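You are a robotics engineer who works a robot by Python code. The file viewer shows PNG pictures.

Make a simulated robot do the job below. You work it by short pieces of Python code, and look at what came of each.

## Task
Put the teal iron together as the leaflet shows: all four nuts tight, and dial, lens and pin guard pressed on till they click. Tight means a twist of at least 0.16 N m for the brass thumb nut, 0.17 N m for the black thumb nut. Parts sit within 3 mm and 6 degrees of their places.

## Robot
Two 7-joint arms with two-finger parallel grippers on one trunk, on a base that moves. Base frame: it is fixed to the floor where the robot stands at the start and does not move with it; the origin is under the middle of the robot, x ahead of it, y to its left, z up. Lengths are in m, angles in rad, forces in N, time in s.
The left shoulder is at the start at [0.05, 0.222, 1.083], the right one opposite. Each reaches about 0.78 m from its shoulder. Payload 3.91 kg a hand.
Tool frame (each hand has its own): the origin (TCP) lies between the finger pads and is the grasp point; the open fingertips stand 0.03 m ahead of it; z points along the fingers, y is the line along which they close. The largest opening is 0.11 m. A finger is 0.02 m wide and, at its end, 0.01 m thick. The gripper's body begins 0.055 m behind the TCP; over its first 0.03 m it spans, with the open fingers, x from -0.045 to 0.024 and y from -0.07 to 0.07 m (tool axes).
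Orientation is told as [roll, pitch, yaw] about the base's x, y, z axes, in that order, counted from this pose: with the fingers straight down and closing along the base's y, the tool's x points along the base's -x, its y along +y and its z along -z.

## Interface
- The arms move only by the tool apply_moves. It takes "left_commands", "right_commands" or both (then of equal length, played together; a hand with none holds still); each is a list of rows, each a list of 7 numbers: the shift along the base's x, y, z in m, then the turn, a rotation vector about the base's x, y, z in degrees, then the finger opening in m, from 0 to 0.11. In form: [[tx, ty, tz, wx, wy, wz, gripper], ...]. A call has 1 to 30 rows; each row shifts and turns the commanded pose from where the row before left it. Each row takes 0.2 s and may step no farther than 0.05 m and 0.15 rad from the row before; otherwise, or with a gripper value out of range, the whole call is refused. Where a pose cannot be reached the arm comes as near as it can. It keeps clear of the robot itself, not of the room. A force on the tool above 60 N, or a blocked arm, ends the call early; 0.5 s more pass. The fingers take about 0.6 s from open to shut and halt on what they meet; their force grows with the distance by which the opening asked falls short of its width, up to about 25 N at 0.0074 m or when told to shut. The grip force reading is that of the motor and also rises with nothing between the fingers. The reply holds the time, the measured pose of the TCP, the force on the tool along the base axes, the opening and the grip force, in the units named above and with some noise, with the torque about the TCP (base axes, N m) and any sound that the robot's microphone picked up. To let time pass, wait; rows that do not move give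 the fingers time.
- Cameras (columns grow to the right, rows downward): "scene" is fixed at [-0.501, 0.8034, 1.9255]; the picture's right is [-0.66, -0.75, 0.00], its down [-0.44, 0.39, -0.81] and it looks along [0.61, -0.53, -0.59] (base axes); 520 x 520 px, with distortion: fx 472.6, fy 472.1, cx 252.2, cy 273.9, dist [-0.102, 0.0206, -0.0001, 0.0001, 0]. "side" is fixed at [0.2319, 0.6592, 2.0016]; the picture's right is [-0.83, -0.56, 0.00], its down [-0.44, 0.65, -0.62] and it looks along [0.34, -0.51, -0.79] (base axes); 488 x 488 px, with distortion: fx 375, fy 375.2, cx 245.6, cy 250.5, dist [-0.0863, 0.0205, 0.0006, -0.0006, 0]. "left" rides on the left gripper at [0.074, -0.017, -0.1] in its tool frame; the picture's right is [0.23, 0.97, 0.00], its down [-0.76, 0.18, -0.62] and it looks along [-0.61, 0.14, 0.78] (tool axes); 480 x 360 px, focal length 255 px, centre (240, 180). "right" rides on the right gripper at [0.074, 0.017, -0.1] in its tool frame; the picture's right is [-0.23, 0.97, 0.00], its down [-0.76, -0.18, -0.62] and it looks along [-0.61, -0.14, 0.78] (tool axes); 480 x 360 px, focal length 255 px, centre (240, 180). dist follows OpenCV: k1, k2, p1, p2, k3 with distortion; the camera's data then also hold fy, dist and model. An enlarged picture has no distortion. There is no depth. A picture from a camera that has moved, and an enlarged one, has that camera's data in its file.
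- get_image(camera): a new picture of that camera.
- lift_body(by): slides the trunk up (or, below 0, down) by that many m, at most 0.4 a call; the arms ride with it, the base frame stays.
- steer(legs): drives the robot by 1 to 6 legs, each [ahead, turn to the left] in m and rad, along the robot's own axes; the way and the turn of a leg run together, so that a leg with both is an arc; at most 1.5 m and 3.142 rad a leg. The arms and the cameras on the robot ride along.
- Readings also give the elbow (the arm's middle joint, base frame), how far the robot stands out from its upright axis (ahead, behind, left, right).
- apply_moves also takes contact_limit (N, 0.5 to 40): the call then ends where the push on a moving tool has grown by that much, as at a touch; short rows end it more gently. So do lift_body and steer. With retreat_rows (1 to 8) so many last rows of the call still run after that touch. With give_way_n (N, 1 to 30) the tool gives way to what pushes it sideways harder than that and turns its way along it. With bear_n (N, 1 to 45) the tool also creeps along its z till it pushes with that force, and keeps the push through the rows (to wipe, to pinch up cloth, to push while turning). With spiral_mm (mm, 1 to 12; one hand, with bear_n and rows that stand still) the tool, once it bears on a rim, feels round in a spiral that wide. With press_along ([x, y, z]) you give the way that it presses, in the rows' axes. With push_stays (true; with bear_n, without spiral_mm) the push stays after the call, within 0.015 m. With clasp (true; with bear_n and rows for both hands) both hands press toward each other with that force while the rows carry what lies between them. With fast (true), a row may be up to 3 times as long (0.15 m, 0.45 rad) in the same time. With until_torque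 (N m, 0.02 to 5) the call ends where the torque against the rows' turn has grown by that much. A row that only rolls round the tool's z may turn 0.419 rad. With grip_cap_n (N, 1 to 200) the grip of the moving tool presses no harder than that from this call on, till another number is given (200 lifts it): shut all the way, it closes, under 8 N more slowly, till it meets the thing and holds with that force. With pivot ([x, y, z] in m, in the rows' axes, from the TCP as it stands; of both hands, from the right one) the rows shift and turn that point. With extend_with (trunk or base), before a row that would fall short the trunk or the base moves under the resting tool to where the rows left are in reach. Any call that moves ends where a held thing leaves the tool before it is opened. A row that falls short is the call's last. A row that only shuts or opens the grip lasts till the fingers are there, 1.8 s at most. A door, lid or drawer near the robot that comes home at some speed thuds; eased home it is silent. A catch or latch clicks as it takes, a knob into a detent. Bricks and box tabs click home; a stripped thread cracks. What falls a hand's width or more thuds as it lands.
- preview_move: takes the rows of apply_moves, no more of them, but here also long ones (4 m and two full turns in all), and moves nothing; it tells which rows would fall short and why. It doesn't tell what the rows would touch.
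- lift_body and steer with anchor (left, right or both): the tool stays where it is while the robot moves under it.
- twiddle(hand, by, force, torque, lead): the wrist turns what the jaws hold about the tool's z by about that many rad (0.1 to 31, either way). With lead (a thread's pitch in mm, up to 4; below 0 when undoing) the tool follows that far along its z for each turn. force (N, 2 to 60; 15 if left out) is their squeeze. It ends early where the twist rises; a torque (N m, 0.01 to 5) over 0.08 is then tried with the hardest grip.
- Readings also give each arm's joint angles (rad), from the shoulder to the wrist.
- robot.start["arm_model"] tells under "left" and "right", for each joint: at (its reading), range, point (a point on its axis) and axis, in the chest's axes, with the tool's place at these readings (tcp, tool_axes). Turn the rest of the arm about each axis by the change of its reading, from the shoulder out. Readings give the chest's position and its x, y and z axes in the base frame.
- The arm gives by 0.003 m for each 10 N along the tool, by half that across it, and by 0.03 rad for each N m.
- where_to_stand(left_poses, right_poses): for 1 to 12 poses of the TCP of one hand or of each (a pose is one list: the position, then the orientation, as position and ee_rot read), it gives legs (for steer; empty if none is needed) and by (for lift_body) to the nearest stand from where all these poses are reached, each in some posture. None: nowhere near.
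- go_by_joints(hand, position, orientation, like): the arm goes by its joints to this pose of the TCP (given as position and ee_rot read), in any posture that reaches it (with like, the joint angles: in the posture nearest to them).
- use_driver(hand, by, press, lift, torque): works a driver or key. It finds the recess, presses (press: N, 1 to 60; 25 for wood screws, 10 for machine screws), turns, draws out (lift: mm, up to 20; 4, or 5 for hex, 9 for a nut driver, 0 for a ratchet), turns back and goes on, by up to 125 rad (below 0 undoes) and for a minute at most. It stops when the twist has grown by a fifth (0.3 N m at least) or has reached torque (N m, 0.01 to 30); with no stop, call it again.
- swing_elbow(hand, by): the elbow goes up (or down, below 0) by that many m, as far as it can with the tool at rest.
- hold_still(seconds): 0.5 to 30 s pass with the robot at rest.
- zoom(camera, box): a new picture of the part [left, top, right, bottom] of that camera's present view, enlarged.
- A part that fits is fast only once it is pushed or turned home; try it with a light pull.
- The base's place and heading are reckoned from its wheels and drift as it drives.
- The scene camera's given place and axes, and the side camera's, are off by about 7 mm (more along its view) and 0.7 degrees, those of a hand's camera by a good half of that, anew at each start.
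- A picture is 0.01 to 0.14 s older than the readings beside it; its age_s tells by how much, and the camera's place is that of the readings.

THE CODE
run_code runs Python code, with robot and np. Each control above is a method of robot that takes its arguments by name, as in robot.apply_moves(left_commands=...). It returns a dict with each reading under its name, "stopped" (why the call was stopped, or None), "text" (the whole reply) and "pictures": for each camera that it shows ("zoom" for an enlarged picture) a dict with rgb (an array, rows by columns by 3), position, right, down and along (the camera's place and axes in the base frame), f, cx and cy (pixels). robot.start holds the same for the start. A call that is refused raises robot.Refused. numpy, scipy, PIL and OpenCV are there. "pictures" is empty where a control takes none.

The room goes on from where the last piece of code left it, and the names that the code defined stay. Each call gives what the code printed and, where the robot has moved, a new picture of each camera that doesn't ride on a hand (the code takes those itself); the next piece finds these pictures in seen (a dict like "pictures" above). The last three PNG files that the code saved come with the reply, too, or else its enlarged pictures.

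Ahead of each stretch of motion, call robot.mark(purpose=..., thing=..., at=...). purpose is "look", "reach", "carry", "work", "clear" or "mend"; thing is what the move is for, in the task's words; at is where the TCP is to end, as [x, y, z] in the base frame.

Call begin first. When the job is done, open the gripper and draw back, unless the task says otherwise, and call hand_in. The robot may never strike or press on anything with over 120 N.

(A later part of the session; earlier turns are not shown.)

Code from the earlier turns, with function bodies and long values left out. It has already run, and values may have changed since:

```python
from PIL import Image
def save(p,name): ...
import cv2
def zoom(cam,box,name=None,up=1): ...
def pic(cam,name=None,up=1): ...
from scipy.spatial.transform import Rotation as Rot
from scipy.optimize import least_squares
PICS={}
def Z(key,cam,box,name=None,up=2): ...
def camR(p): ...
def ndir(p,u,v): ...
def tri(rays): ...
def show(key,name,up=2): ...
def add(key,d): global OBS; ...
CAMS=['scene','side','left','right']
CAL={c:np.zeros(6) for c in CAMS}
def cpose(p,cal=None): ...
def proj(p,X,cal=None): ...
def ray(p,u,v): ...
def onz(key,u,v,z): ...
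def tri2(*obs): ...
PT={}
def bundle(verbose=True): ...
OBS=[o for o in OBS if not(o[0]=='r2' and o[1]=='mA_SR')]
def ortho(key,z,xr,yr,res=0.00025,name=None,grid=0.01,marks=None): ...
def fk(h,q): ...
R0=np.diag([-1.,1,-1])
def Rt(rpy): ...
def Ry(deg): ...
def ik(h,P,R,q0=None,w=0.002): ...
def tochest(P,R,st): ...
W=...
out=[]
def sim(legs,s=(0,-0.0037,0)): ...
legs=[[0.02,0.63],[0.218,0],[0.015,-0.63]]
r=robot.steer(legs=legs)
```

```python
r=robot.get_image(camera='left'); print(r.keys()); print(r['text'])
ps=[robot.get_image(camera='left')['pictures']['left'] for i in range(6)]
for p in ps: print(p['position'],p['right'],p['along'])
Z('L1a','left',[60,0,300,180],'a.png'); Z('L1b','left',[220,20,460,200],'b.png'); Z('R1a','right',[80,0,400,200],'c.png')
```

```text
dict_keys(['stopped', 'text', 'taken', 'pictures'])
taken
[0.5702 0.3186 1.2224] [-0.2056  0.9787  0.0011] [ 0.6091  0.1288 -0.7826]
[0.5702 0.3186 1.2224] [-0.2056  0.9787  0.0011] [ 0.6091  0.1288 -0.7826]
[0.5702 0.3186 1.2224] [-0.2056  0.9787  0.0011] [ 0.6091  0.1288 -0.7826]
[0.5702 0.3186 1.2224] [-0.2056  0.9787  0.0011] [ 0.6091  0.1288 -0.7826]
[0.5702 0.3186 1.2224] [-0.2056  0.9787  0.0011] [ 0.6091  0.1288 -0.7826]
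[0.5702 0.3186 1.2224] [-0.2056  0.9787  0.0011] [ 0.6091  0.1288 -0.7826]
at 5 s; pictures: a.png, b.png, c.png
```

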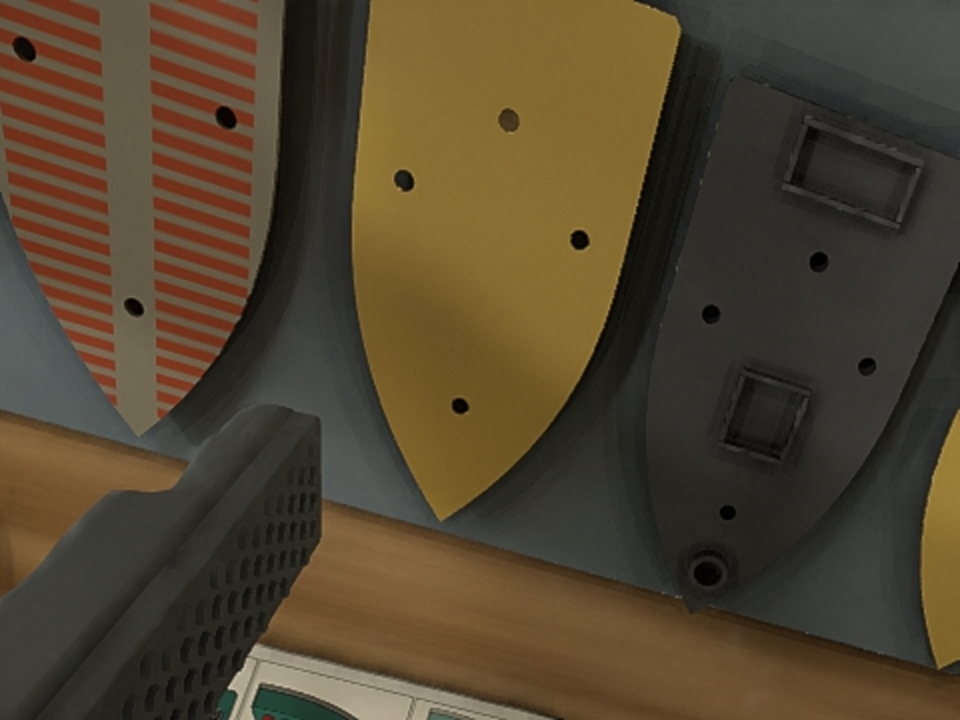

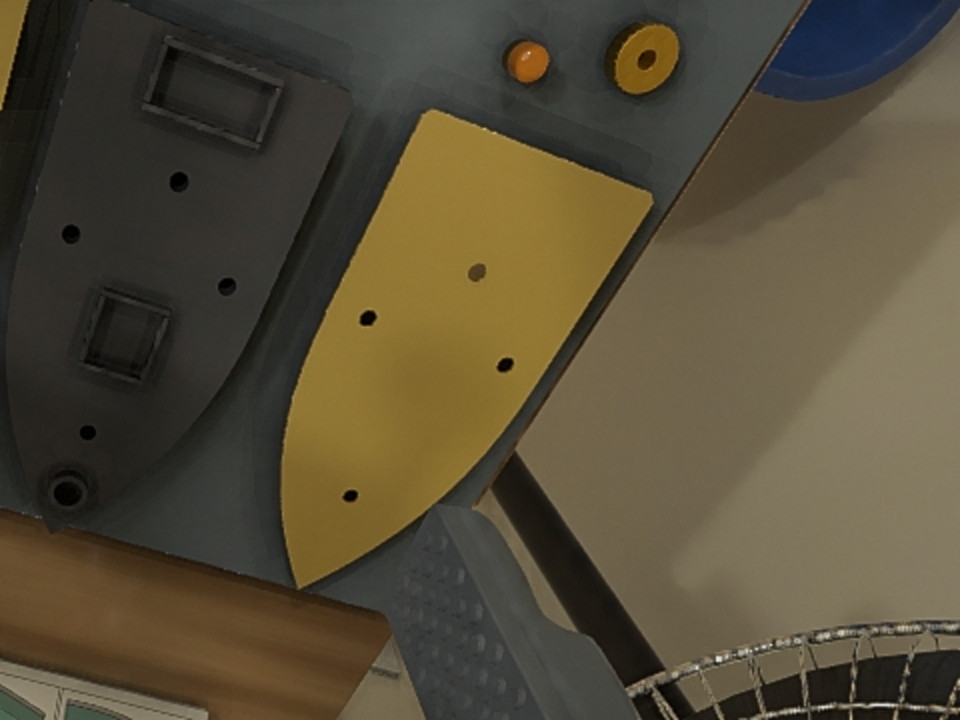

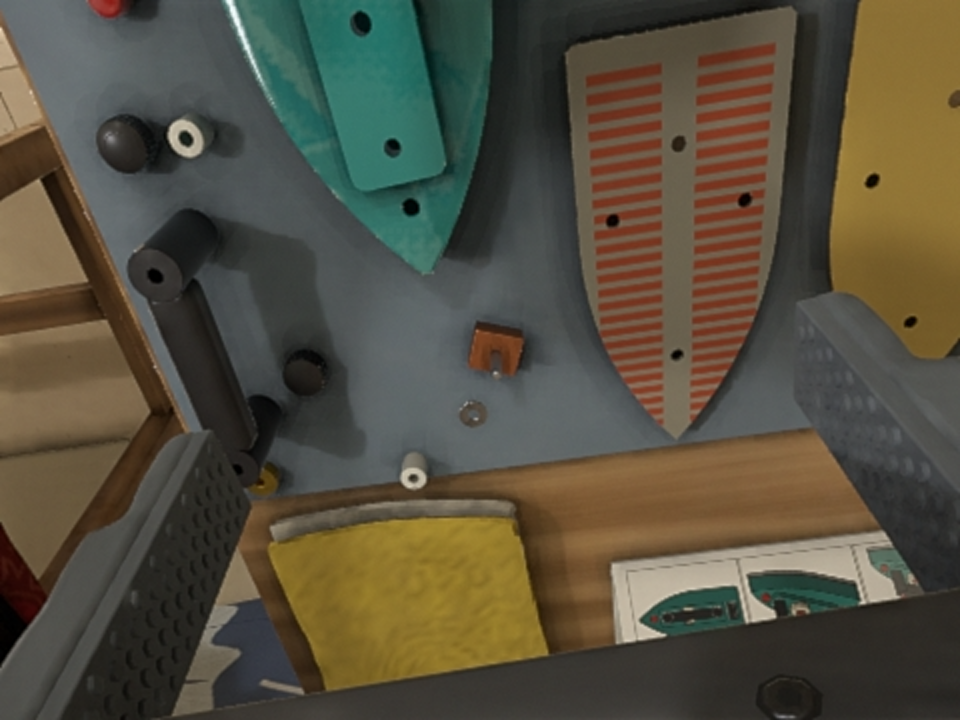

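```python
A=[];B=[]
for i in range(6):
    r=robot.hold_still(seconds=0.5); p=robot.get_image(camera='left')['pictures']['left']
    R=Rt(r['left_ee_rot']); P=np.array(r['left_position'])
    ch=np.array(r['chest position']); ca=np.array(r['chest axes'])
    pf,Rf,_=fk('left',r['left_joint angles'])
    print(P,r['left_ee_rot'],'cam',p['position'],R.T@(p['position']-P),'chest',ch,r['robot x, y, heading'],r['left_force'])
    print('      ',r['left_joint angles'],pf,p['right'])
```

```text
[0.6429 0.3344 1.1211] [0.0, 0.0, -0.021] cam [0.5704 0.3186 1.2223] [ 0.0722 -0.0173 -0.1012] chest [0.2066 0.1403 1.0838] [0.209, 0.1394, -0.02] [0.7, -0.2, 0.1]
       [1.984, 0.709, -1.391, 1.552, 1.906, -2.012, 0.949] [0.4327 0.2029 0.0379] [-0.2056  0.9787  0.001 ]
[0.6429 0.3344 1.1211] [0.0, 0.0, -0.021] cam [0.5704 0.3186 1.2223] [ 0.0722 -0.0173 -0.1012] chest [0.2066 0.1403 1.0838] [0.209, 0.1394, -0.02] [-0.1, 0.1, -0.3]
       [1.984, 0.709, -1.391, 1.552, 1.906, -2.012, 0.949] [0.4327 0.2029 0.0379] [-0.2057  0.9787  0.001 ]
[0.6429 0.3343 1.1211] [0.0, 0.0, -0.021] cam [0.5704 0.3186 1.2223] [ 0.0722 -0.0172 -0.1012] chest [0.2066 0.1403 1.0838] [0.209, 0.1394, -0.02] [0.1, 0.0, 0.6]
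       [1.984, 0.709, -1.391, 1.552, 1.906, -2.012, 0.949] [0.4327 0.2029 0.0379] [-0.2056  0.9787  0.001 ]
[0.6429 0.3343 1.1211] [0.0, 0.0, -0.021] cam [0.5704 0.3186 1.2223] [ 0.0722 -0.0172 -0.1012] chest [0.2066 0.1403 1.0838] [0.209, 0.1394, -0.02] [0.1, -0.4, 0.4]
       [1.984, 0.709, -1.391, 1.552, 1.906, -2.012, 0.949] [0.4327 0.2029 0.0379] [-0.2056  0.9787  0.001 ]
[0.6429 0.3343 1.1211] [0.0, 0.0, -0.021] cam [0.5704 0.3186 1.2223] [ 0.0722 -0.0172 -0.1012] chest [0.2066 0.1403 1.0838] [0.209, 0.1394, -0.02] [-1.0, -0.4, 0.8]
       [1.984, 0.709, -1.391, 1.552, 1.906, -2.012, 0.949] [0.4327 0.2029 0.0379] [-0.2056  0.9787  0.001 ]
[0.6429 0.3343 1.1211] [0.0, 0.0, -0.021] cam [0.5704 0.3186 1.2223] [ 0.0722 -0.0172 -0.1012] chest [0.2066 0.1403 1.0838] [0.209, 0.1394, -0.02] [0.0, 0.2, 0.8]
       [1.984, 0.709, -1.391, 1.552, 1.906, -2.012, 0.949] [0.4327 0.2029 0.0379] [-0.2056  0.9787  0.001 ]
at 8 s; pictures: scene, side
```

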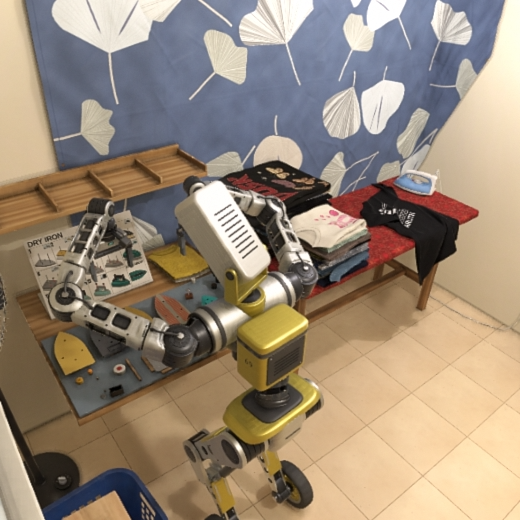

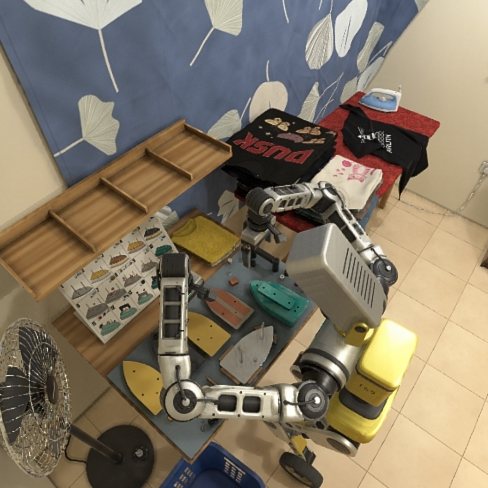

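```python
LAST=r
p=robot.get_image(camera='right')['pictures']['right']
R=Rt(r['right_ee_rot']); P=np.array(r['right_position']); print('right now',R.T@(p['position']-P), R.T@camR(p))
R=Rt(robot.start['right_ee_rot']); P=np.array(robot.start['right_position']); print('right start',R.T@(PICS['r1']['position']-P), R.T@camR(PICS['r1']))
R=Rt(robot.start['left_ee_rot']); P=np.array(robot.start['left_position']); print('left start',R.T@(PICS['l1']['position']-P), R.T@camR(PICS['l1']))
print('left now',Rt(r['left_ee_rot']).T@camR(PICS['L1a']))
print(PICS['L1a']['position'],PICS['R1a']['position'])
print(robot.get_image(camera='side')['pictures']['side']['position'],robot.get_image(camera='side')['pictures']['side']['right'])
add('L1a',dict(he_SR=(24,48),he_SL=(226,117),he_F=(134,307),mA_R=(509,120),mA_SR=(403,180),mA_SL=(579,240),mA_F=(460,405),pl_R=(818,261),pl_SR=(710,314),pl_SL=(867,366),pl_F=(728,512),pl_L=(708,572)))
add('L1b',dict(mB_R=(477,272),mB_SR=(368,318),mB_SL=(505,365),mB_F=(350,495),nut1=(647,60)))
add('R1a',dict(cv_D=(360,23),cv_F=(392,147),cv_L=(411,207),sp2=(185,138),h_near=(155,275),h_far=(237,468),th_top=(496,373),w2=(472,413),sp1=(413,477),he_R=(679,143),he_SR=(612,221),he_SL=(745,199),he_F=(677,354),mA_SR=(872,180),mA_F=(910,321)))
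for k in ('L1a','L1b','R1a'):
    for o in OBS:
        if o[0]==k:
            X=onz(k,o[2]*2,o[3]*2,PT[o[1]][2]); print(k,o[1],(X-PT[o[1]])*1000)
```

```text
right now [ 0.0741  0.0169 -0.1008] [[-0.2269 -0.7619 -0.6066]
 [ 0.9739 -0.1795 -0.1388]
 [-0.0031 -0.6223  0.7828]]
right start [ 0.0748  0.0179 -0.1007] [[-0.2277 -0.7626 -0.6054]
 [ 0.9737 -0.1787 -0.141 ]
 [-0.0006 -0.6217  0.7833]]
left start [ 0.0744 -0.0172 -0.1008] [[ 0.2267 -0.7616 -0.6071]
 [ 0.974   0.1778  0.1406]
 [ 0.0009 -0.6232  0.7821]]
left now [[ 0.2261 -0.7625 -0.6063]
 [ 0.9741  0.1763  0.1416]
 [-0.0011 -0.6226  0.7826]]
[0.5702 0.3186 1.2224] [0.5243 0.0618 1.2142]
[0.2319 0.6592 2.0016] [-0.8317 -0.5553  0.    ]
L1a he_SR [-2.9892  4.0846  0.    ]
L1a he_SL [-2.4875  4.38    0.    ]
L1a he_F [-2.6513  4.0731  0.    ]
L1a mA_R [-2.3426  4.5022  0.    ]
L1a mA_SR [-2.1797  3.7037  0.    ]
L1a mA_SL [-2.2826  3.8489  0.    ]
L1a mA_F [-2.5801  3.8211  0.    ]
L1a pl_R [-1.9962  3.8618  0.    ]
L1a pl_SR [-1.6011  3.8451  0.    ]
L1a pl_SL [-1.6458  4.0441  0.    ]
L1a pl_F [-2.0125  3.8504  0.    ]
L1a pl_L [-2.8171  3.9121  0.    ]
L1b mB_R [-1.4228  4.001   0.    ]
L1b mB_SR [-1.6451  4.2915  0.    ]
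L1b mB_SL [-1.0259  3.8757  0.    ]
L1b mB_F [-1.8791  3.6019  0.    ]
L1b nut1 [-1.0586  4.6353  0.    ]
R1a cv_D [-2.6265  3.6837  0.    ]
R1a cv_F [-2.4542  3.8125  0.    ]
R1a cv_L [-2.6239  4.1801  0.    ]
R1a sp2 [-3.0462  3.4836  0.    ]
R1a h_near [-2.7873  3.6328  0.    ]
R1a h_far [-3.5115  4.4901  0.    ]
R1a th_top [-3.21    4.2488  0.    ]
R1a w2 [-2.6501  3.6828  0.    ]
R1a sp1 [-3.1475  3.3188  0.    ]
R1a he_R [-1.9615  4.1241  0.    ]
R1a he_SR [-2.0282  4.0009  0.    ]
R1a he_SL [-2.0546  4.1911  0.    ]
R1a he_F [-2.155  4.393  0.   ]
R1a mA_SR [-1.8973  4.3998  0.    ]
R1a mA_F [-1.8489  4.1297  0.    ]
at 8 s; pictures: none, as the robot has not moved
```

```python
from scipy.sparse import lil_matrix
from scipy.ndimage import map_coordinates, gaussian_filter
for k,p in PICS.items(): p['ep']=1 if k in('L1a','L1b','R1a') else 0
_Z=Z
def Z(key,cam,box,name=None,up=2):
    p=_Z(key,cam,box,name,up); p['ep']=0 if cam in('scene','side') else 1; return p
CAL['T0']=np.array([-0.002,0.004,0.0])
def cpose(p,cal=None):
    cal=cal or CAL; c=cal[p['cam']]
    if '_R' not in p: p['_R']=camR(p)
    R=p['_R']; o=np.array(p['position'],float)+R@c[:3]; R=R@Rot.from_rotvec(c[3:6]).as_matrix()
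    if p['ep']==0:
        t=cal['T0']; Rz=Rot.from_rotvec([0,0,t[2]]).as_matrix(); c0=np.array([0.6,0.2,0])
        o=Rz@(o-c0)+c0+[t[0],t[1],0]; R=Rz@R
    return o,R
SIG={}
def bundle(verbose=True,thr=1.0):
    cnt={}
    for o in OBS: cnt.setdefault(o[1],set()).add(tuple(PICS[o[0]]['position']))
    names=sorted(n for n in cnt if len(cnt[n])>=2)
    obs=[o for o in OBS if o[1] in names]
    X0=np.array([PT[n] if n in PT else tri([ray(PICS[o[0]],o[2],o[3]) for o in obs if o[1]==n])[0] for n in names])
    idx={n:i for i,n in enumerate(names)}
    sig={'scene':[.007]*2+[.012]+[.012]*3,'side':[.007]*2+[.012]+[.012]*3,'left':[.003]*3+[.006]*3,'right':[.003]*3+[.006]*3}
    keys=sorted({o[0] for o in obs}); G={k:[o for o in obs if o[0]==k] for k in keys}
    I={k:[idx[o[1]] for o in G[k]] for k in keys}; U={k:np.array([o[2:] for o in G[k]]) for k in keys}
    def un(x):
        cal={c:x[6*i:6*i+6] for i,c in enumerate(CAMS)}; cal['T0']=x[24:27]; return cal,x[27:].reshape(-1,3)
    def res(x):
        cal,X=un(x); r=[]
        for k in keys: r.append(((proj(PICS[k],X[I[k]],cal)-U[k])/SIG.get(k,0.5)).ravel())
        for c in CAMS: r.append(cal[c]/np.array(sig[c]))
        return np.concatenate(r)
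    s=least_squares(res,np.concatenate([CAL[c] for c in CAMS]+[CAL['T0'],X0.ravel()]),loss='soft_l1',x_scale=0.001)
    cal,X=un(s.x); CAL.update(cal)
    for n in names: PT[n]=X[idx[n]]
    cov=np.linalg.pinv(s.jac.T@s.jac); sd=np.sqrt(np.diag(cov))
    if verbose:
        for i,c in enumerate(CAMS): print(c,CAL[c]*1000,'sd',np.round(sd[6*i:6*i+6]*1000,2))
        print('T0',CAL['T0']*1000)
        for k in keys:
            e=np.linalg.norm(proj(PICS[k],X[I[k]])-U[k],axis=1)
            bad=[(o[1],round(float(x),1)) for o,x in zip(G[k],e) if x>thr]
            if bad: print(k,'rms %.2f'%np.sqrt(np.mean(e**2)),bad)
bundle()
def mount(h):
    s=-1 if h=='left' else 1; az=np.arctan(0.2324); ti=np.arccos(0.7825)
    e=np.array([np.cos(az),s*np.sin(az),0]); al=-e*np.sin(ti)+np.array([0,0,np.cos(ti)]); dn=-e*np.cos(ti)-np.array([0,0,np.sin(ti)])
    return np.array([0.074,s*0.0172,-0.1005]),np.array([np.cross(dn,al),dn,al]).T
def toolof(p):
    o,M=mount(p['cam']); R=camR(p)@M.T; return np.array(p['position'])-R@o,R
def pose(h):
    p=robot.get_image(camera=h)['pictures'][h]; p=dict(p); p['cam']=h; return toolof(p)
def rpy(R): return Rot.from_matrix(R@R0.T).as_euler('xyz',degrees=True)
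for h in('left','right'): P,R=pose(h); print(h,P,rpy(R),LAST[h+'_position'])
for n in ['mA_R','mA_F','mA_SL','mA_SR','stF','stR','stSfar','w1','w2']: print(n,PT[n])
```

```text
scene [-1.7761 -3.8619  2.7393  4.6951 20.1009 -3.2536] sd [4.68 4.9  9.57 3.47 3.28 3.02]
side [-1.0306  0.0962  4.0268  2.9052  0.0922  2.1931] sd [4.08 4.41 7.08 3.76 3.17 3.48]
left [ 3.8834 -0.6506 -1.7487 -1.3981  2.3968 -5.5488] sd [3.08 2.13 2.61 1.8  3.55 3.91]
right [-1.7303  0.6204  1.9333 -2.6516  0.8397  4.448 ] sd [3.09 2.36 2.74 3.11 3.33 3.74]
T0 [-2.2124  4.1252 -2.488 ]
left [0.6447 0.3343 1.1218] [ 0.0494  0.0316 -1.2175] [0.6429, 0.3343, 1.1211]
right [0.5979 0.0432 1.1138] [ 0.1226 -0.0708 -1.294 ] [0.598, 0.0433, 1.1135]
mA_R [0.6421 0.2609 0.807 ]
mA_F [0.7509 0.25   0.8071]
mA_SL [0.6763 0.2906 0.8067]
mA_SR [0.6693 0.2251 0.8072]
stF [0.4978 0.1647 0.9203]
stR [0.5087 0.2739 0.9204]
stSfar [0.5383 0.2397 0.8241]
w1 [0.4892 0.5089 0.7912]
w2 [ 0.7549 -0.0024  0.789 ]
at 8 s; pictures: none, as the robot has not moved
```

```python
def tproj(p,Xt,cal=None):
    P,R=toolof(p); return proj(p,np.atleast_2d(Xt)@R.T+P,cal)
def fingers(key,gap,name,up=2):
    p=PICS[key]; im=cv2.resize(p['rgb'].astype('uint8'),None,fx=up,fy=up,interpolation=cv2.INTER_CUBIC)
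    im=np.clip((im/255.)**0.7*255,0,255).astype('uint8')
    for s in(-1,1):
        for pts in ([(0.01,s*gap/2,-0.04),(0.01,s*gap/2,0.03),(-0.01,s*gap/2,0.03),(-0.01,s*gap/2,-0.04)],[(0.01,s*gap/2,0.03),(0.01,s*(gap/2+0.01),0.03),(0.01,s*(gap/2+0.01),0.01)]):
            uv=tproj(p,pts)*up; cv2.polylines(im,[np.round(uv*16-8).astype('int32')],False,(255,0,255),1,cv2.LINE_AA,4)
    Image.fromarray(im).save(name)
Z('Lf1','left',[50,90,190,195]); Z('Lf2','left',[290,130,450,250])
fingers('Lf1',0.1102,'a.png'); fingers('Lf2',0.1102,'b.png')
Z('Lf0','left',[0,60,480,360]); fingers('Lf0',0.1102,'c.png')
```

```text
at 8 s; pictures: a.png, b.png, c.png
```

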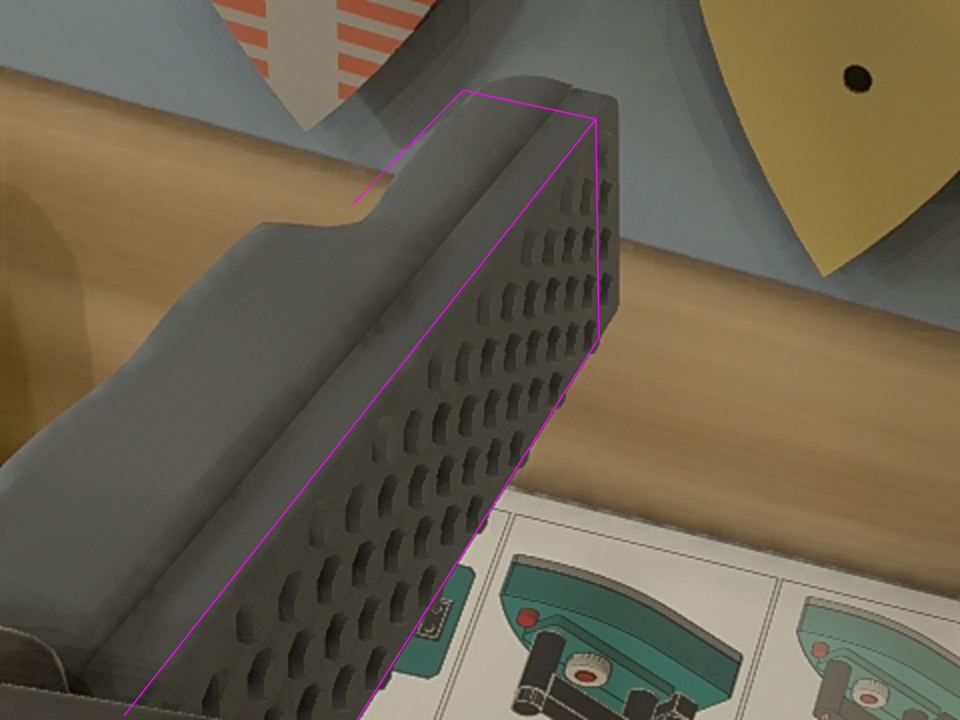

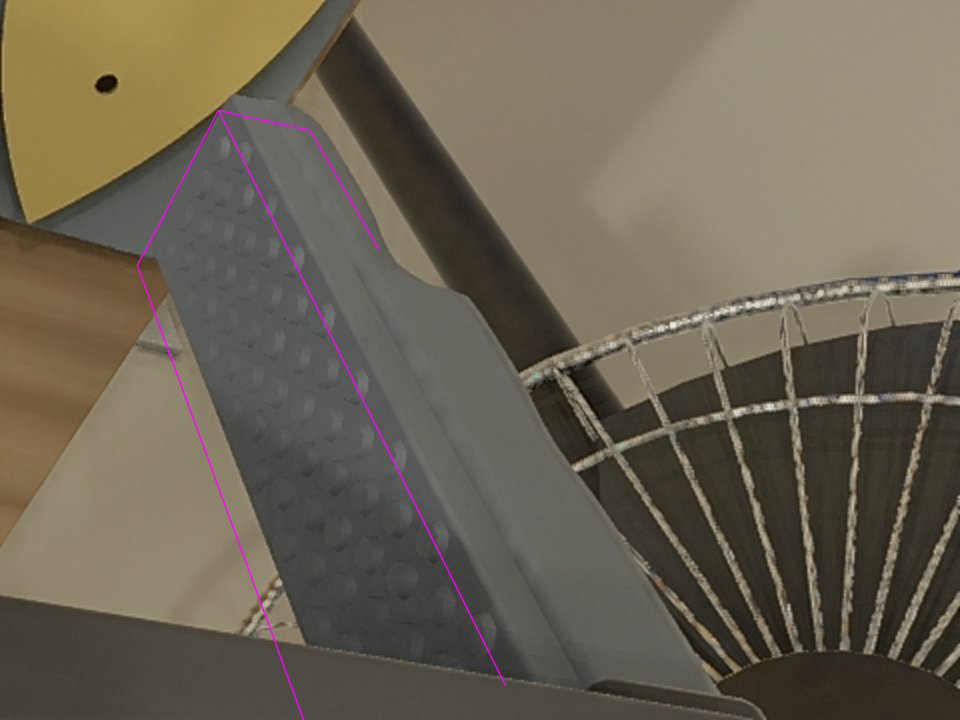

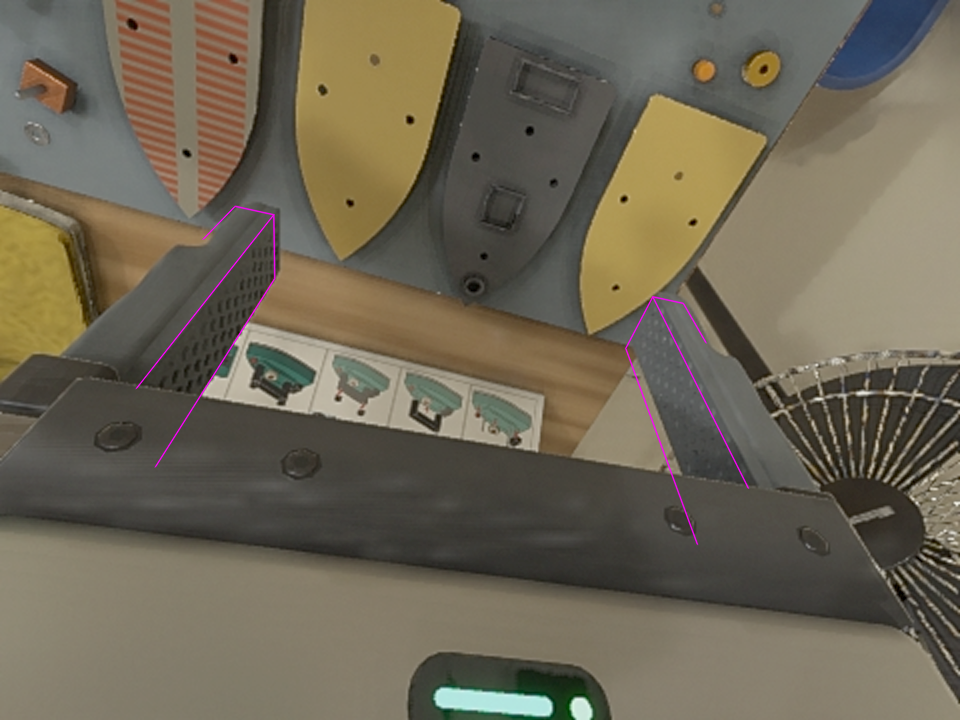

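```python
Z('Rf1','right',[40,130,200,250]); Z('Rf2','right',[290,90,430,195]); Z('Rf0','right',[0,0,480,360])
def showg(key,name,g=0.7,up=2):
    im=cv2.resize(PICS[key]['rgb'].astype('uint8'),None,fx=up,fy=up,interpolation=cv2.INTER_CUBIC)
    Image.fromarray(np.clip((im/255.)**g*255,0,255).astype('uint8')).save(name)
showg('Rf1','a.png');showg('Rf2','b.png');showg('Rf0','c.png')
```

```text
at 8 s; pictures: a.png, b.png, c.png
```

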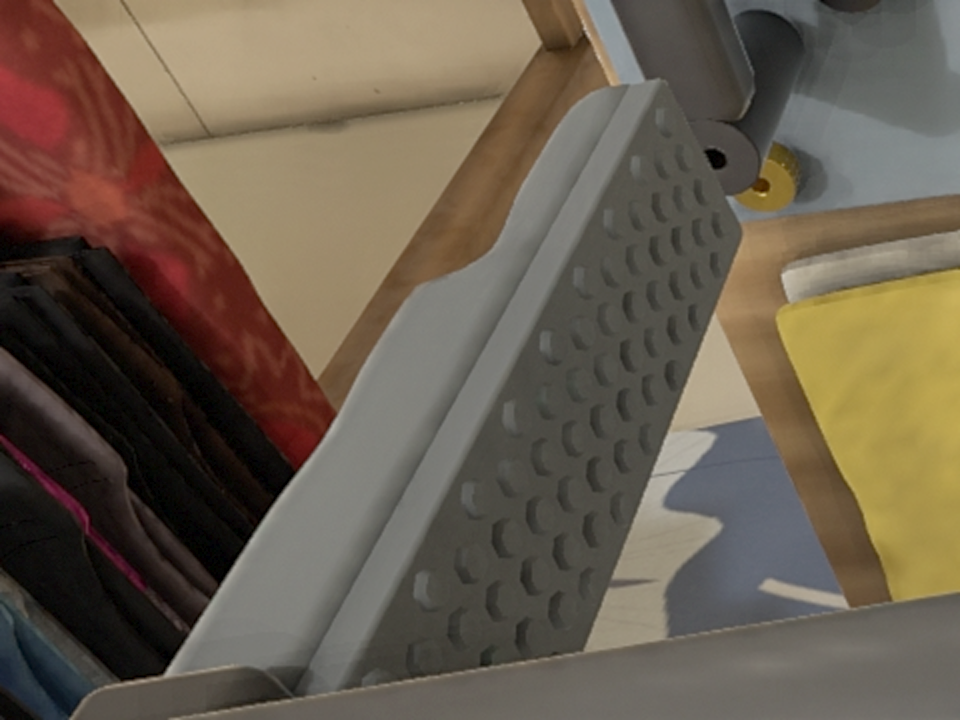

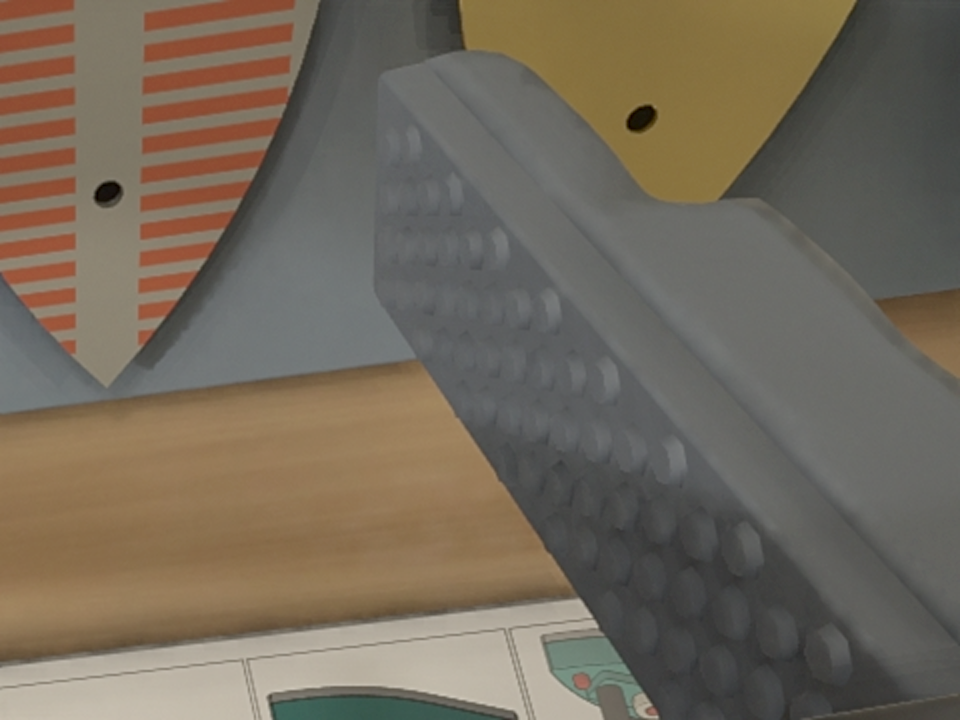

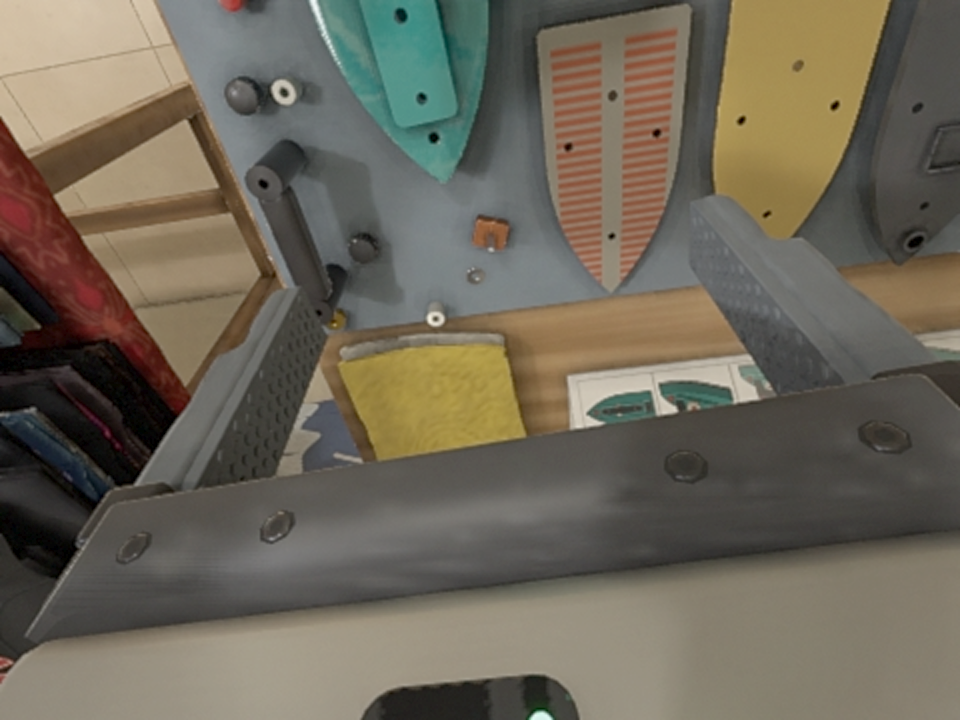

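```python
# tool params: w, ztip, dgap, xs, zs, a, b
CAL['TP']=np.array([0.0095,0.03,0.0,0.024,-0.06,0.025,0.05])
TOBS=[('Lf1','f',1,-1,617,97),('Lf1','f',-1,-1,619,304),('Lf2','f',1,1,229,97),('Lf2','f',-1,1,159,258),
('Rf1','f',1,-1,665,80),('Rf1','f',-1,-1,742,232),('Rf2','f',1,1,381,74),('Rf2','f',-1,1,375,288),
('Lf0','s',6,-1,118,436),('Lf0','s',5,-1,301,463),('Lf0','s',5,1,680,520),('Lf0','s',6,1,814,540),
('Rf0','s',6,-1,134,547),('Rf0','s',5,-1,277,526),('Rf0','s',5,1,686,466),('Rf0','s',6,1,885,437)]
def tres(cal):
    tp=cal['TP']; r=[]
    for k,t,a,s,u,v in TOBS:
        X=[a*tp[0],s*(0.0551+tp[2]),tp[1]] if t=='f' else [tp[3],s*tp[a],tp[4]]
        p=PICS[k]
        if '_T' not in p: p['_T']=toolof(p)
        P,R=p['_T']
        r.append((proj(p,R@np.array(X)+P,cal)[0]-[u/2,v/2])/(1.5 if t=='f' else 0.7))
    r.append((tp[:4]-[0.0097,0.03,0,0.0245])/[0.0005,0.0003,0.0004,0.001])
    return np.concatenate(r)
def bundle(verbose=True,thr=1.0):
    cnt={}
    for o in OBS: cnt.setdefault(o[1],set()).add(tuple(PICS[o[0]]['position']))
    names=sorted(n for n in cnt if len(cnt[n])>=2)
    obs=[o for o in OBS if o[1] in names]
    X0=np.array([PT[n] if n in PT else tri([ray(PICS[o[0]],o[2],o[3]) for o in obs if o[1]==n])[0] for n in names])
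    idx={n:i for i,n in enumerate(names)}
    sig={'scene':[.007]*2+[.012]+[.012]*3,'side':[.007]*2+[.012]+[.012]*3,'left':[.003]*3+[.006]*3,'right':[.003]*3+[.006]*3}
    keys=sorted({o[0] for o in obs}); G={k:[o for o in obs if o[0]==k] for k in keys}
    I={k:[idx[o[1]] for o in G[k]] for k in keys}; U={k:np.array([o[2:] for o in G[k]]) for k in keys}
    def un(x):
        cal={c:x[6*i:6*i+6] for i,c in enumerate(CAMS)}; cal['T0']=x[24:27]; cal['TP']=x[27:34]; return cal,x[34:].reshape(-1,3)
    def res(x):
        cal,X=un(x); r=[]
        for k in keys: r.append(((proj(PICS[k],X[I[k]],cal)-U[k])/SIG.get(k,0.5)).ravel())
        for c in CAMS: r.append(cal[c]/np.array(sig[c]))
        r.append(tres(cal))
        return np.concatenate(r)
    s=least_squares(res,np.concatenate([CAL[c] for c in CAMS]+[CAL['T0'],CAL['TP'],X0.ravel()]),loss='soft_l1',x_scale=0.001,max_nfev=25)
    cal,X=un(s.x); CAL.update(cal)
    for n in names: PT[n]=X[idx[n]]
    cov=np.linalg.pinv(s.jac.T@s.jac); sd=np.sqrt(np.diag(cov))
    if verbose:
        for i,c in enumerate(CAMS): print(c,np.round(CAL[c]*1000,2),'sd',np.round(sd[6*i:6*i+6]*1000,2))
        print('T0',CAL['T0']*1000,'TP',CAL['TP']*1000,'tool res',np.round(np.abs(tres(CAL)).max(),1))
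        for k in keys:
            e=np.linalg.norm(proj(PICS[k],X[I[k]])-U[k],axis=1)
            bad=[(o[1],round(float(x),1)) for o,x in zip(G[k],e) if x>thr]
            if bad: print(k,'rms %.2f'%np.sqrt(np.mean(e**2)),bad)
import time; t=time.time(); bundle(); print(time.time()-t); print(np.round(tres(CAL),1))
for n in ['mA_R','mA_F','mA_SL','mA_SR','he_R','he_F','mB_R','mB_F','pl_R','pl_F','stF','stR','stSfar','w1','w2']: print(n,PT[n])
```

```text
scene [-1.19 -5.54 -1.73  4.89 19.92 -3.29] sd [3.25 3.61 3.11 2.2  1.98 1.41]
side [-2.25 -2.43  0.35  3.07  0.01  2.07] sd [3.4  3.64 2.34 2.69 2.54 1.63]
left [ 2.29  1.47 -1.97 -0.67  2.64 -5.58] sd [0.26 0.37 1.08 1.51 1.61 1.17]
right [-4.06  1.79  2.47 -4.89  1.86  4.6 ] sd [0.21 0.37 1.05 1.76 1.24 1.21]
T0 [-3.0875  3.54   -2.4877] TP [  9.3679  30.0241   0.035   23.0846 -62.8177  24.8265  45.2511] tool res 5.2
r2 rms 0.60 [('stF', 1.1)]
4.8188276290893555
[-0.   1.6 -0.3  1.4  0.6 -0.3 -1.7 -5.2 -0.4 -0.3  0.3 -0.5  0.1 -0.1  0.3  0.1 -0.  -0.2 -0.   0.1  0.2  0.   0.2  0.1 -0.1  0.2  0.2  0.1 -0.  -0.  -0.3
 -0.2 -0.7  0.1  0.1 -1.4]
mA_R [0.6439 0.2594 0.8066]
mA_F [0.7533 0.2484 0.8064]
mA_SL [0.6783 0.2893 0.8062]
mA_SR [0.6713 0.2234 0.8065]
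he_R [0.6298 0.1317 0.8084]
he_F [0.7396 0.1204 0.8078]
mB_R [0.6741 0.5087 0.8063]
mB_F [0.7836 0.4972 0.8062]
pl_R [0.6648 0.3795 0.8129]
pl_F [0.7744 0.3686 0.8129]
stF [0.4992 0.1628 0.9199]
stR [0.51   0.2724 0.9205]
stSfar [0.5399 0.2382 0.8233]
w1 [0.4903 0.5084 0.7907]
w2 [ 0.7572 -0.0048  0.7887]
at 8 s; pictures: none, as the robot has not moved
```

```python
TOBS=[t for t in TOBS if t[:4]!=('Lf2','f',-1,1)]
bundle(False)
from scipy.spatial.transform import Slerp
GAP={'left':0.11,'right':0.11}
def plan(P0,R0_,g0,wps,v=0.04,w=0.13,rnd=0.02,n=None):
    # wps: list of (P,R,gap); None keeps the value before
    Ps=[np.array(P0,float)];Rs=[R0_];gs=[g0]
    for wp in wps:
        wp=list(wp)+[None]*(3-len(wp))
        Ps.append(Ps[-1] if wp[0] is None else np.array(wp[0],float)); Rs.append(Rs[-1] if wp[1] is None else wp[1]); gs.append(gs[-1] if wp[2] is None else wp[2])
    T=[0]
    for i in range(1,len(Ps)):
        T.append(T[-1]+max(np.linalg.norm(Ps[i]-Ps[i-1])/v,Rot.from_matrix(Rs[i]@Rs[i-1].T).magnitude()/w,1e-3))
    T=np.array(T); tot=T[-1]; Ps=np.array(Ps); sl=Slerp(T,Rot.from_matrix(np.array(Rs)))
    ramp=min(2.0,tot/2); N=max(int(np.ceil(tot+ramp)),n or 1)
    tt=np.linspace(0,tot+ramp,N+1)
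    s=np.where(tt<ramp,tt**2/(2*ramp),np.where(tt>tot,tot-(tot+ramp-tt)**2/(2*ramp),tt-ramp/2)); s=np.clip(s,0,tot)
    def pos(x): return np.array([np.interp(x,T,Ps[:,k]) for k in range(3)])
    out=[]
    for x in s:
        hw=min(rnd/v,x,tot-x)
        out.append(np.mean([pos(x+d) for d in np.linspace(-hw,hw,9)],axis=0))
    RR=sl(s); gg=np.interp(s,T,gs)
    return [list(map(float,np.concatenate([out[i+1]-out[i],np.degrees((RR[i+1]*RR[i].inv()).as_rotvec()),[gg[i+1]]]))) for i in range(N)]
def brief(r,h):
    P,R=pose(h)
    print(h,'t',r['time_s'],'P',P,'rpy',np.round(rpy(R),2),'read',r[h+'_position'],'F',r[h+'_force'],'T',r[h+'_torque'],'gap',r[h+'_finger_gap'],r[h+'_grasp_force'],'stopped:',r['stopped'])
    extra=[l for l in r['text'].split('\n') if not l.startswith(('left_','right_','time_s','trunk travel','robot x','stands out','chest'))]
    if extra: print('   ',extra)
def run(h,rows,**kw):
    global LAST
    for i in range(0,len(rows),30):
        r=robot.apply_moves(**{h+'_commands':rows[i:i+30]},**kw); LAST=r
        if r['stopped']: break
    GAP[h]=rows[-1][6]; brief(r,h); return r
def go(h,wps,v=0.04,w=0.13,rnd=0.02,n=None,check=True,**kw):
    P,R=pose(h); rows=plan(P,R,GAP[h],wps,v,w,rnd,n)
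    if check and len(rows)>3:
        pv=robot.preview_move(**{h+'_commands':rows[:30]})
        if 'short' in pv['text'] and 'no row' not in pv['text'].lower(): print('PREVIEW',pv['text'])
    return run(h,rows,**kw)
def frame(a,b):
    d=(PT[b]-PT[a])[:2]; return PT[a].copy(),np.degrees(np.arctan2(d[1],d[0]))
def at(o,yaw,s,t=0,z=None):
    c,sn=np.cos(np.radians(yaw)),np.sin(np.radians(yaw)); return np.array([o[0]+s*c-t*sn,o[1]+s*sn+t*c,o[2] if z is None else z])
o,yaw=frame('mA_R','mA_F'); G=at(o,yaw,0.041,0,0.885); print(G,yaw)
P,R=pose('left'); rows=plan(P,R,0.11,[(G,Ry(yaw))]); print(np.round(rows,4))
print(robot.preview_move(left_commands=rows)['text'])
robot.mark(purpose='reach',thing='first yellow sheet',at=[float(G[0]),float(G[1]),0.831])
r=run('left',rows)
print(r['text'])
Z('L2','left',[0,0,480,360],'a.png')
```

```text
[0.6847 0.2555 0.885 ] -5.7329664028849265
[[ 0.0014 -0.0027 -0.008  -0.0017 -0.001  -0.1526  0.11  ]
 [ 0.0041 -0.008  -0.024  -0.0052 -0.0029 -0.4579  0.11  ]
 [ 0.0058 -0.0115 -0.0344 -0.0074 -0.0042 -0.6564  0.11  ]
 [ 0.0059 -0.0115 -0.0346 -0.0075 -0.0042 -0.6605  0.11  ]
 [ 0.0059 -0.0115 -0.0346 -0.0075 -0.0042 -0.6605  0.11  ]
 [ 0.0059 -0.0115 -0.0346 -0.0075 -0.0042 -0.6605  0.11  ]
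 [ 0.0058 -0.0115 -0.0344 -0.0074 -0.0042 -0.6564  0.11  ]
 [ 0.0041 -0.008  -0.024  -0.0052 -0.0029 -0.4579  0.11  ]
 [ 0.0014 -0.0027 -0.008  -0.0017 -0.001  -0.1526  0.11  ]]
every row is in reach
left t 10.6 P [0.6847 0.2514 0.8843] rpy [-0.03  0.04 -5.53] read [0.6837, 0.2525, 0.8839] F [1.5, -0.6, -0.1] T [0.02, 0.01, 0.01] gap 0.1102 0.1 stopped: None
    ["left joints allow a turn about the tool's z of: [3.84, -2.094]"]
time_s: 10.6
left_position: [0.6837, 0.2525, 0.8839]
left_ee_rot: [0.0, 0.005, -0.098]
left_force: [1.5, -0.6, -0.1]
left_torque: [0.02, 0.01, 0.01]
left_finger_gap: 0.1102
left_grasp_force: 0.1
left_joint angles: [1.634, 0.548, -1.689, 1.6, 1.625, -1.485, 0.972]
left_elbow: [0.5296, 0.4959, 1.0974]
right_position: [0.598, 0.0433, 1.1135]
right_ee_rot: [-0.001, -0.001, -0.022]
right_force: [0.2, 0.9, -0.2]
right_torque: [0.03, 0.03, 0.0]
right_finger_gap: 0.1101
right_grasp_force: 0.0
right_joint angles: [1.883, 0.447, -1.229, 1.637, 1.916, -2.009, 1.318]
right_elbow: [0.5104, -0.1994, 1.1774]
left joints allow a turn about the tool's z of: [3.84, -2.094]
trunk travel left (down, up): [-0.325, 0.157]
robot x, y, heading: [0.209, 0.1394, -0.02]
stands out: [0.521, 0.293, 0.424, 0.401]
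chest position: [0.2072, 0.1403, 1.0829]
chest axes: [[0.9998, -0.0212, 0.0], [0.0212, 0.9998, 0.0], [0.0, 0.0, 1.0]]
at 11 s; pictures: scene, side, a.png
```

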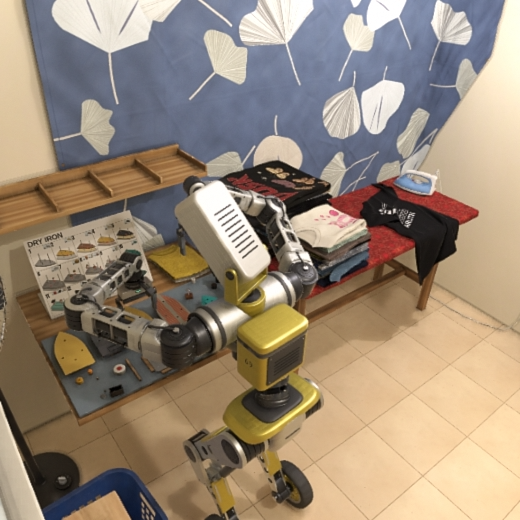

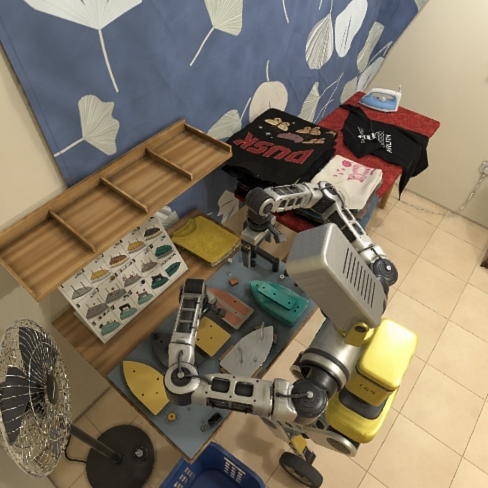

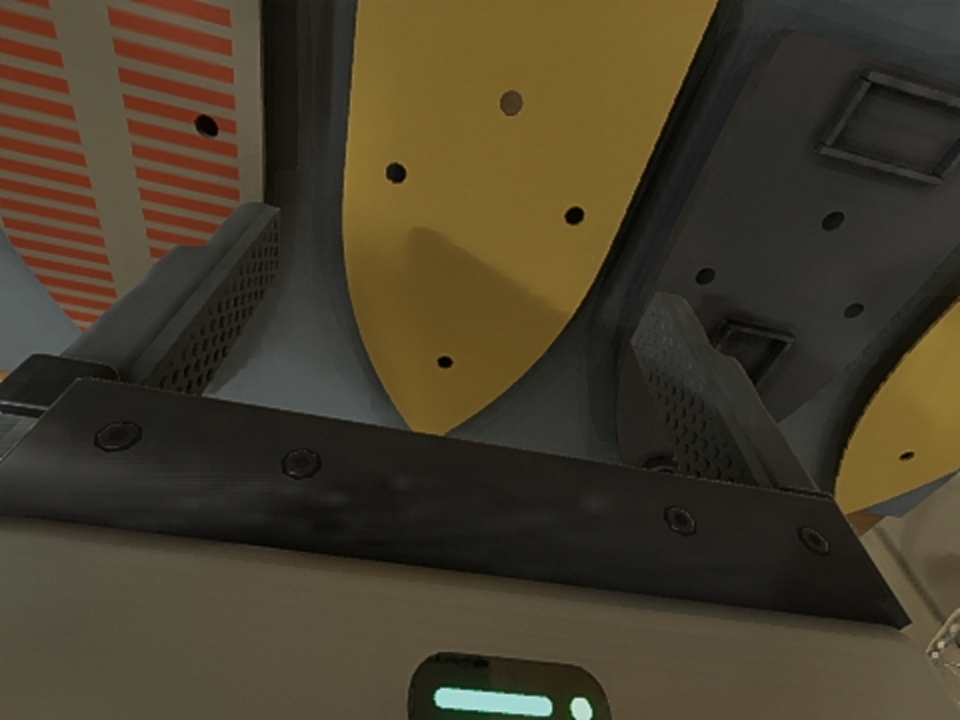

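```python
ZN=[0]
def curpic(cam):
    p=dict(robot.get_image(camera=cam)['pictures'][cam]); p['cam']=cam; p['ep']=0 if cam in('scene','side') else 1; p['up']=2; return p
def zat(cam,X,size=80,p0=None,name=None,key=None):
    p0=p0 or curpic(cam); u,v=proj(p0,X)[0]; H,Wd=p0['rgb'].shape[:2]; sh=size*H/Wd
    l=int(np.clip(u-size/2,0,Wd-size)); t=int(np.clip(v-sh/2,0,H-sh))
    if key is None: ZN[0]+=1; key='z%d'%ZN[0]
    Z(key,cam,[l,t,l+size,t+sh],name); return key
def fitcircle(key,X,r0,search=0.003,dr=0.0008,arc=None,normal=None):
    p=PICS[key]; im=gaussian_filter(p['rgb'].astype(float),(1.0,1.0,0)); X=np.array(X,float)
    th=np.linspace(0,2*np.pi,72,endpoint=False)
    if arc is not None: th=np.radians(np.linspace(arc[0],arc[1],60))
    e=np.stack([np.cos(th),np.sin(th),0*th],1)
    def samp(P):
        uv=proj(p,P.reshape(-1,3))-0.5
        return np.stack([map_coordinates(im[:,:,c],[uv[:,1],uv[:,0]],order=1,mode='nearest') for c in range(3)],-1).reshape(P.shape)
    o,_=cpose(p); h=max(1.6*np.linalg.norm(X-o)/p['f'],0.00015)
    def score(C,r):
        d=np.linalg.norm(samp(C[:,None,:]+e[None]*(r+h))-samp(C[:,None,:]+e[None]*(r-h)),axis=-1)
        return np.sqrt(d).mean(1)
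    best=(-1,None,None); st=max(h*0.8,search/12)
    g=np.arange(-search,search+1e-9,st); C=np.array([[X[0]+a,X[1]+b,X[2]] for a in g for b in g])
    for r in np.arange(r0-dr,r0+dr+1e-9,max(h*0.8,1e-4)):
        s=score(C,r); i=s.argmax()
        if s[i]>best[0]: best=(s[i],C[i],r)
    from scipy.optimize import minimize
    f=lambda x:-score(np.array([[best[1][0]+x[0]*1e-3,best[1][1]+x[1]*1e-3,X[2]]]),np.clip(best[2]+x[2]*1e-3,r0-dr-1e-4,r0+dr+1e-4))[0]
    s=minimize(f,[0,0,0],method='Nelder-Mead',options=dict(initial_simplex=np.vstack([np.zeros(3),np.eye(3)*0.15]),xatol=0.005,fatol=1e-3))
    return best[1]+[s.x[0]*1e-3,s.x[1]*1e-3,0],float(np.clip(best[2]+s.x[2]*1e-3,r0-dr-1e-4,r0+dr+1e-4)),-s.fun
def tile(key,C,r,size=320,g=0.7,half=None,label=''):
    p=PICS[key]; u,v=proj(p,C)[0]; o,_=cpose(p); hw=(half or max(2.2*r,0.008))*p['f']/np.linalg.norm(C-o)*1.15; k=size/(2*hw)
    M=np.array([[k,0,-(u-0.5)*k+size/2],[0,k,-(v-0.5)*k+size/2]])
    im=cv2.warpAffine(p['rgb'].astype('uint8'),M,(size,size),flags=cv2.INTER_CUBIC); im=np.clip((im/255.)**g*255,0,255).astype('uint8')
    th=np.linspace(0,2*np.pi,24,endpoint=False); uv=(proj(p,C+r*np.stack([np.cos(th),np.sin(th),0*th],1))-[u,v])*k+size/2
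    for a in uv: cv2.circle(im,(int(round(a[0])),int(round(a[1]))),1,(255,0,255),-1)
    cv2.drawMarker(im,(size//2,size//2),(255,0,255),0,6,1); cv2.putText(im,label,(3,14),0,0.5,(0,255,0),1); return im
def sheet(tiles,name,cols=3):
    while len(tiles)%cols: tiles=tiles+[np.zeros_like(tiles[0])]
    Image.fromarray(np.vstack([np.hstack(tiles[i:i+cols]) for i in range(0,len(tiles),cols)])).save(name)
def circles(cam,items,name='a.png',addobs=True,sig=1.0,size=80,**kw):
    # items: (name, guess or None, radius)
    p0=curpic(cam); tiles=[]; out={}
    for it in items:
        n,X,r0=it[:3]; X=PT[n] if X is None else np.array(X,float); k2=dict(kw); k2.update(it[3] if len(it)>3 else {})
        key=zat(cam,X,k2.pop('size',size),p0); C,r,s=fitcircle(key,X,r0,**k2); out[n]=C
        print(n,C,'d mm',np.round((C-X)[:2]*1000,2),'dia %.2f score %.1f'%(r*2000,s),key)
        tiles.append(tile(key,C,r,label=n))
        if addobs: u,v=proj(PICS[key],C)[0]; OBS.append((key,n,u,v)); SIG[key]=sig
    sheet(tiles,name); return out
m=circles('left',[(n,None,0.0036) for n in ['mA_R','mA_SL','mA_SR','mA_F','he_SL','pl_R','pl_SR','pl_SL','mB_F']])
```

```text
mA_R [0.6453 0.2588 0.8065] d mm [ 1.34 -0.78] dia 7.49 score 9.2 z1
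mA_SL [0.6795 0.2886 0.8062] d mm [ 1.11 -0.84] dia 7.03 score 9.8 z2
mA_SR [0.6728 0.2227 0.8064] d mm [ 1.4  -0.78] dia 7.15 score 9.4 z3
mA_F [0.7549 0.2477 0.8064] d mm [ 1.57 -0.88] dia 6.69 score 7.6 z4
he_SL [0.6657 0.1604 0.8081] d mm [ 1.8  -1.18] dia 7.50 score 8.9 z5
pl_R [0.6662 0.3794 0.8128] d mm [ 1.41 -0.29] dia 7.52 score 7.2 z6
pl_SR [0.6939 0.3432 0.8129] d mm [ 1.55 -0.28] dia 7.52 score 7.2 z7
pl_SL [0.7004 0.409  0.8132] d mm [ 1.5  -0.57] dia 7.50 score 6.7 z8
mB_F [0.7855 0.4979 0.8062] d mm [1.79 0.41] dia 7.40 score 9.2 z9
at 11 s; pictures: a.png
```

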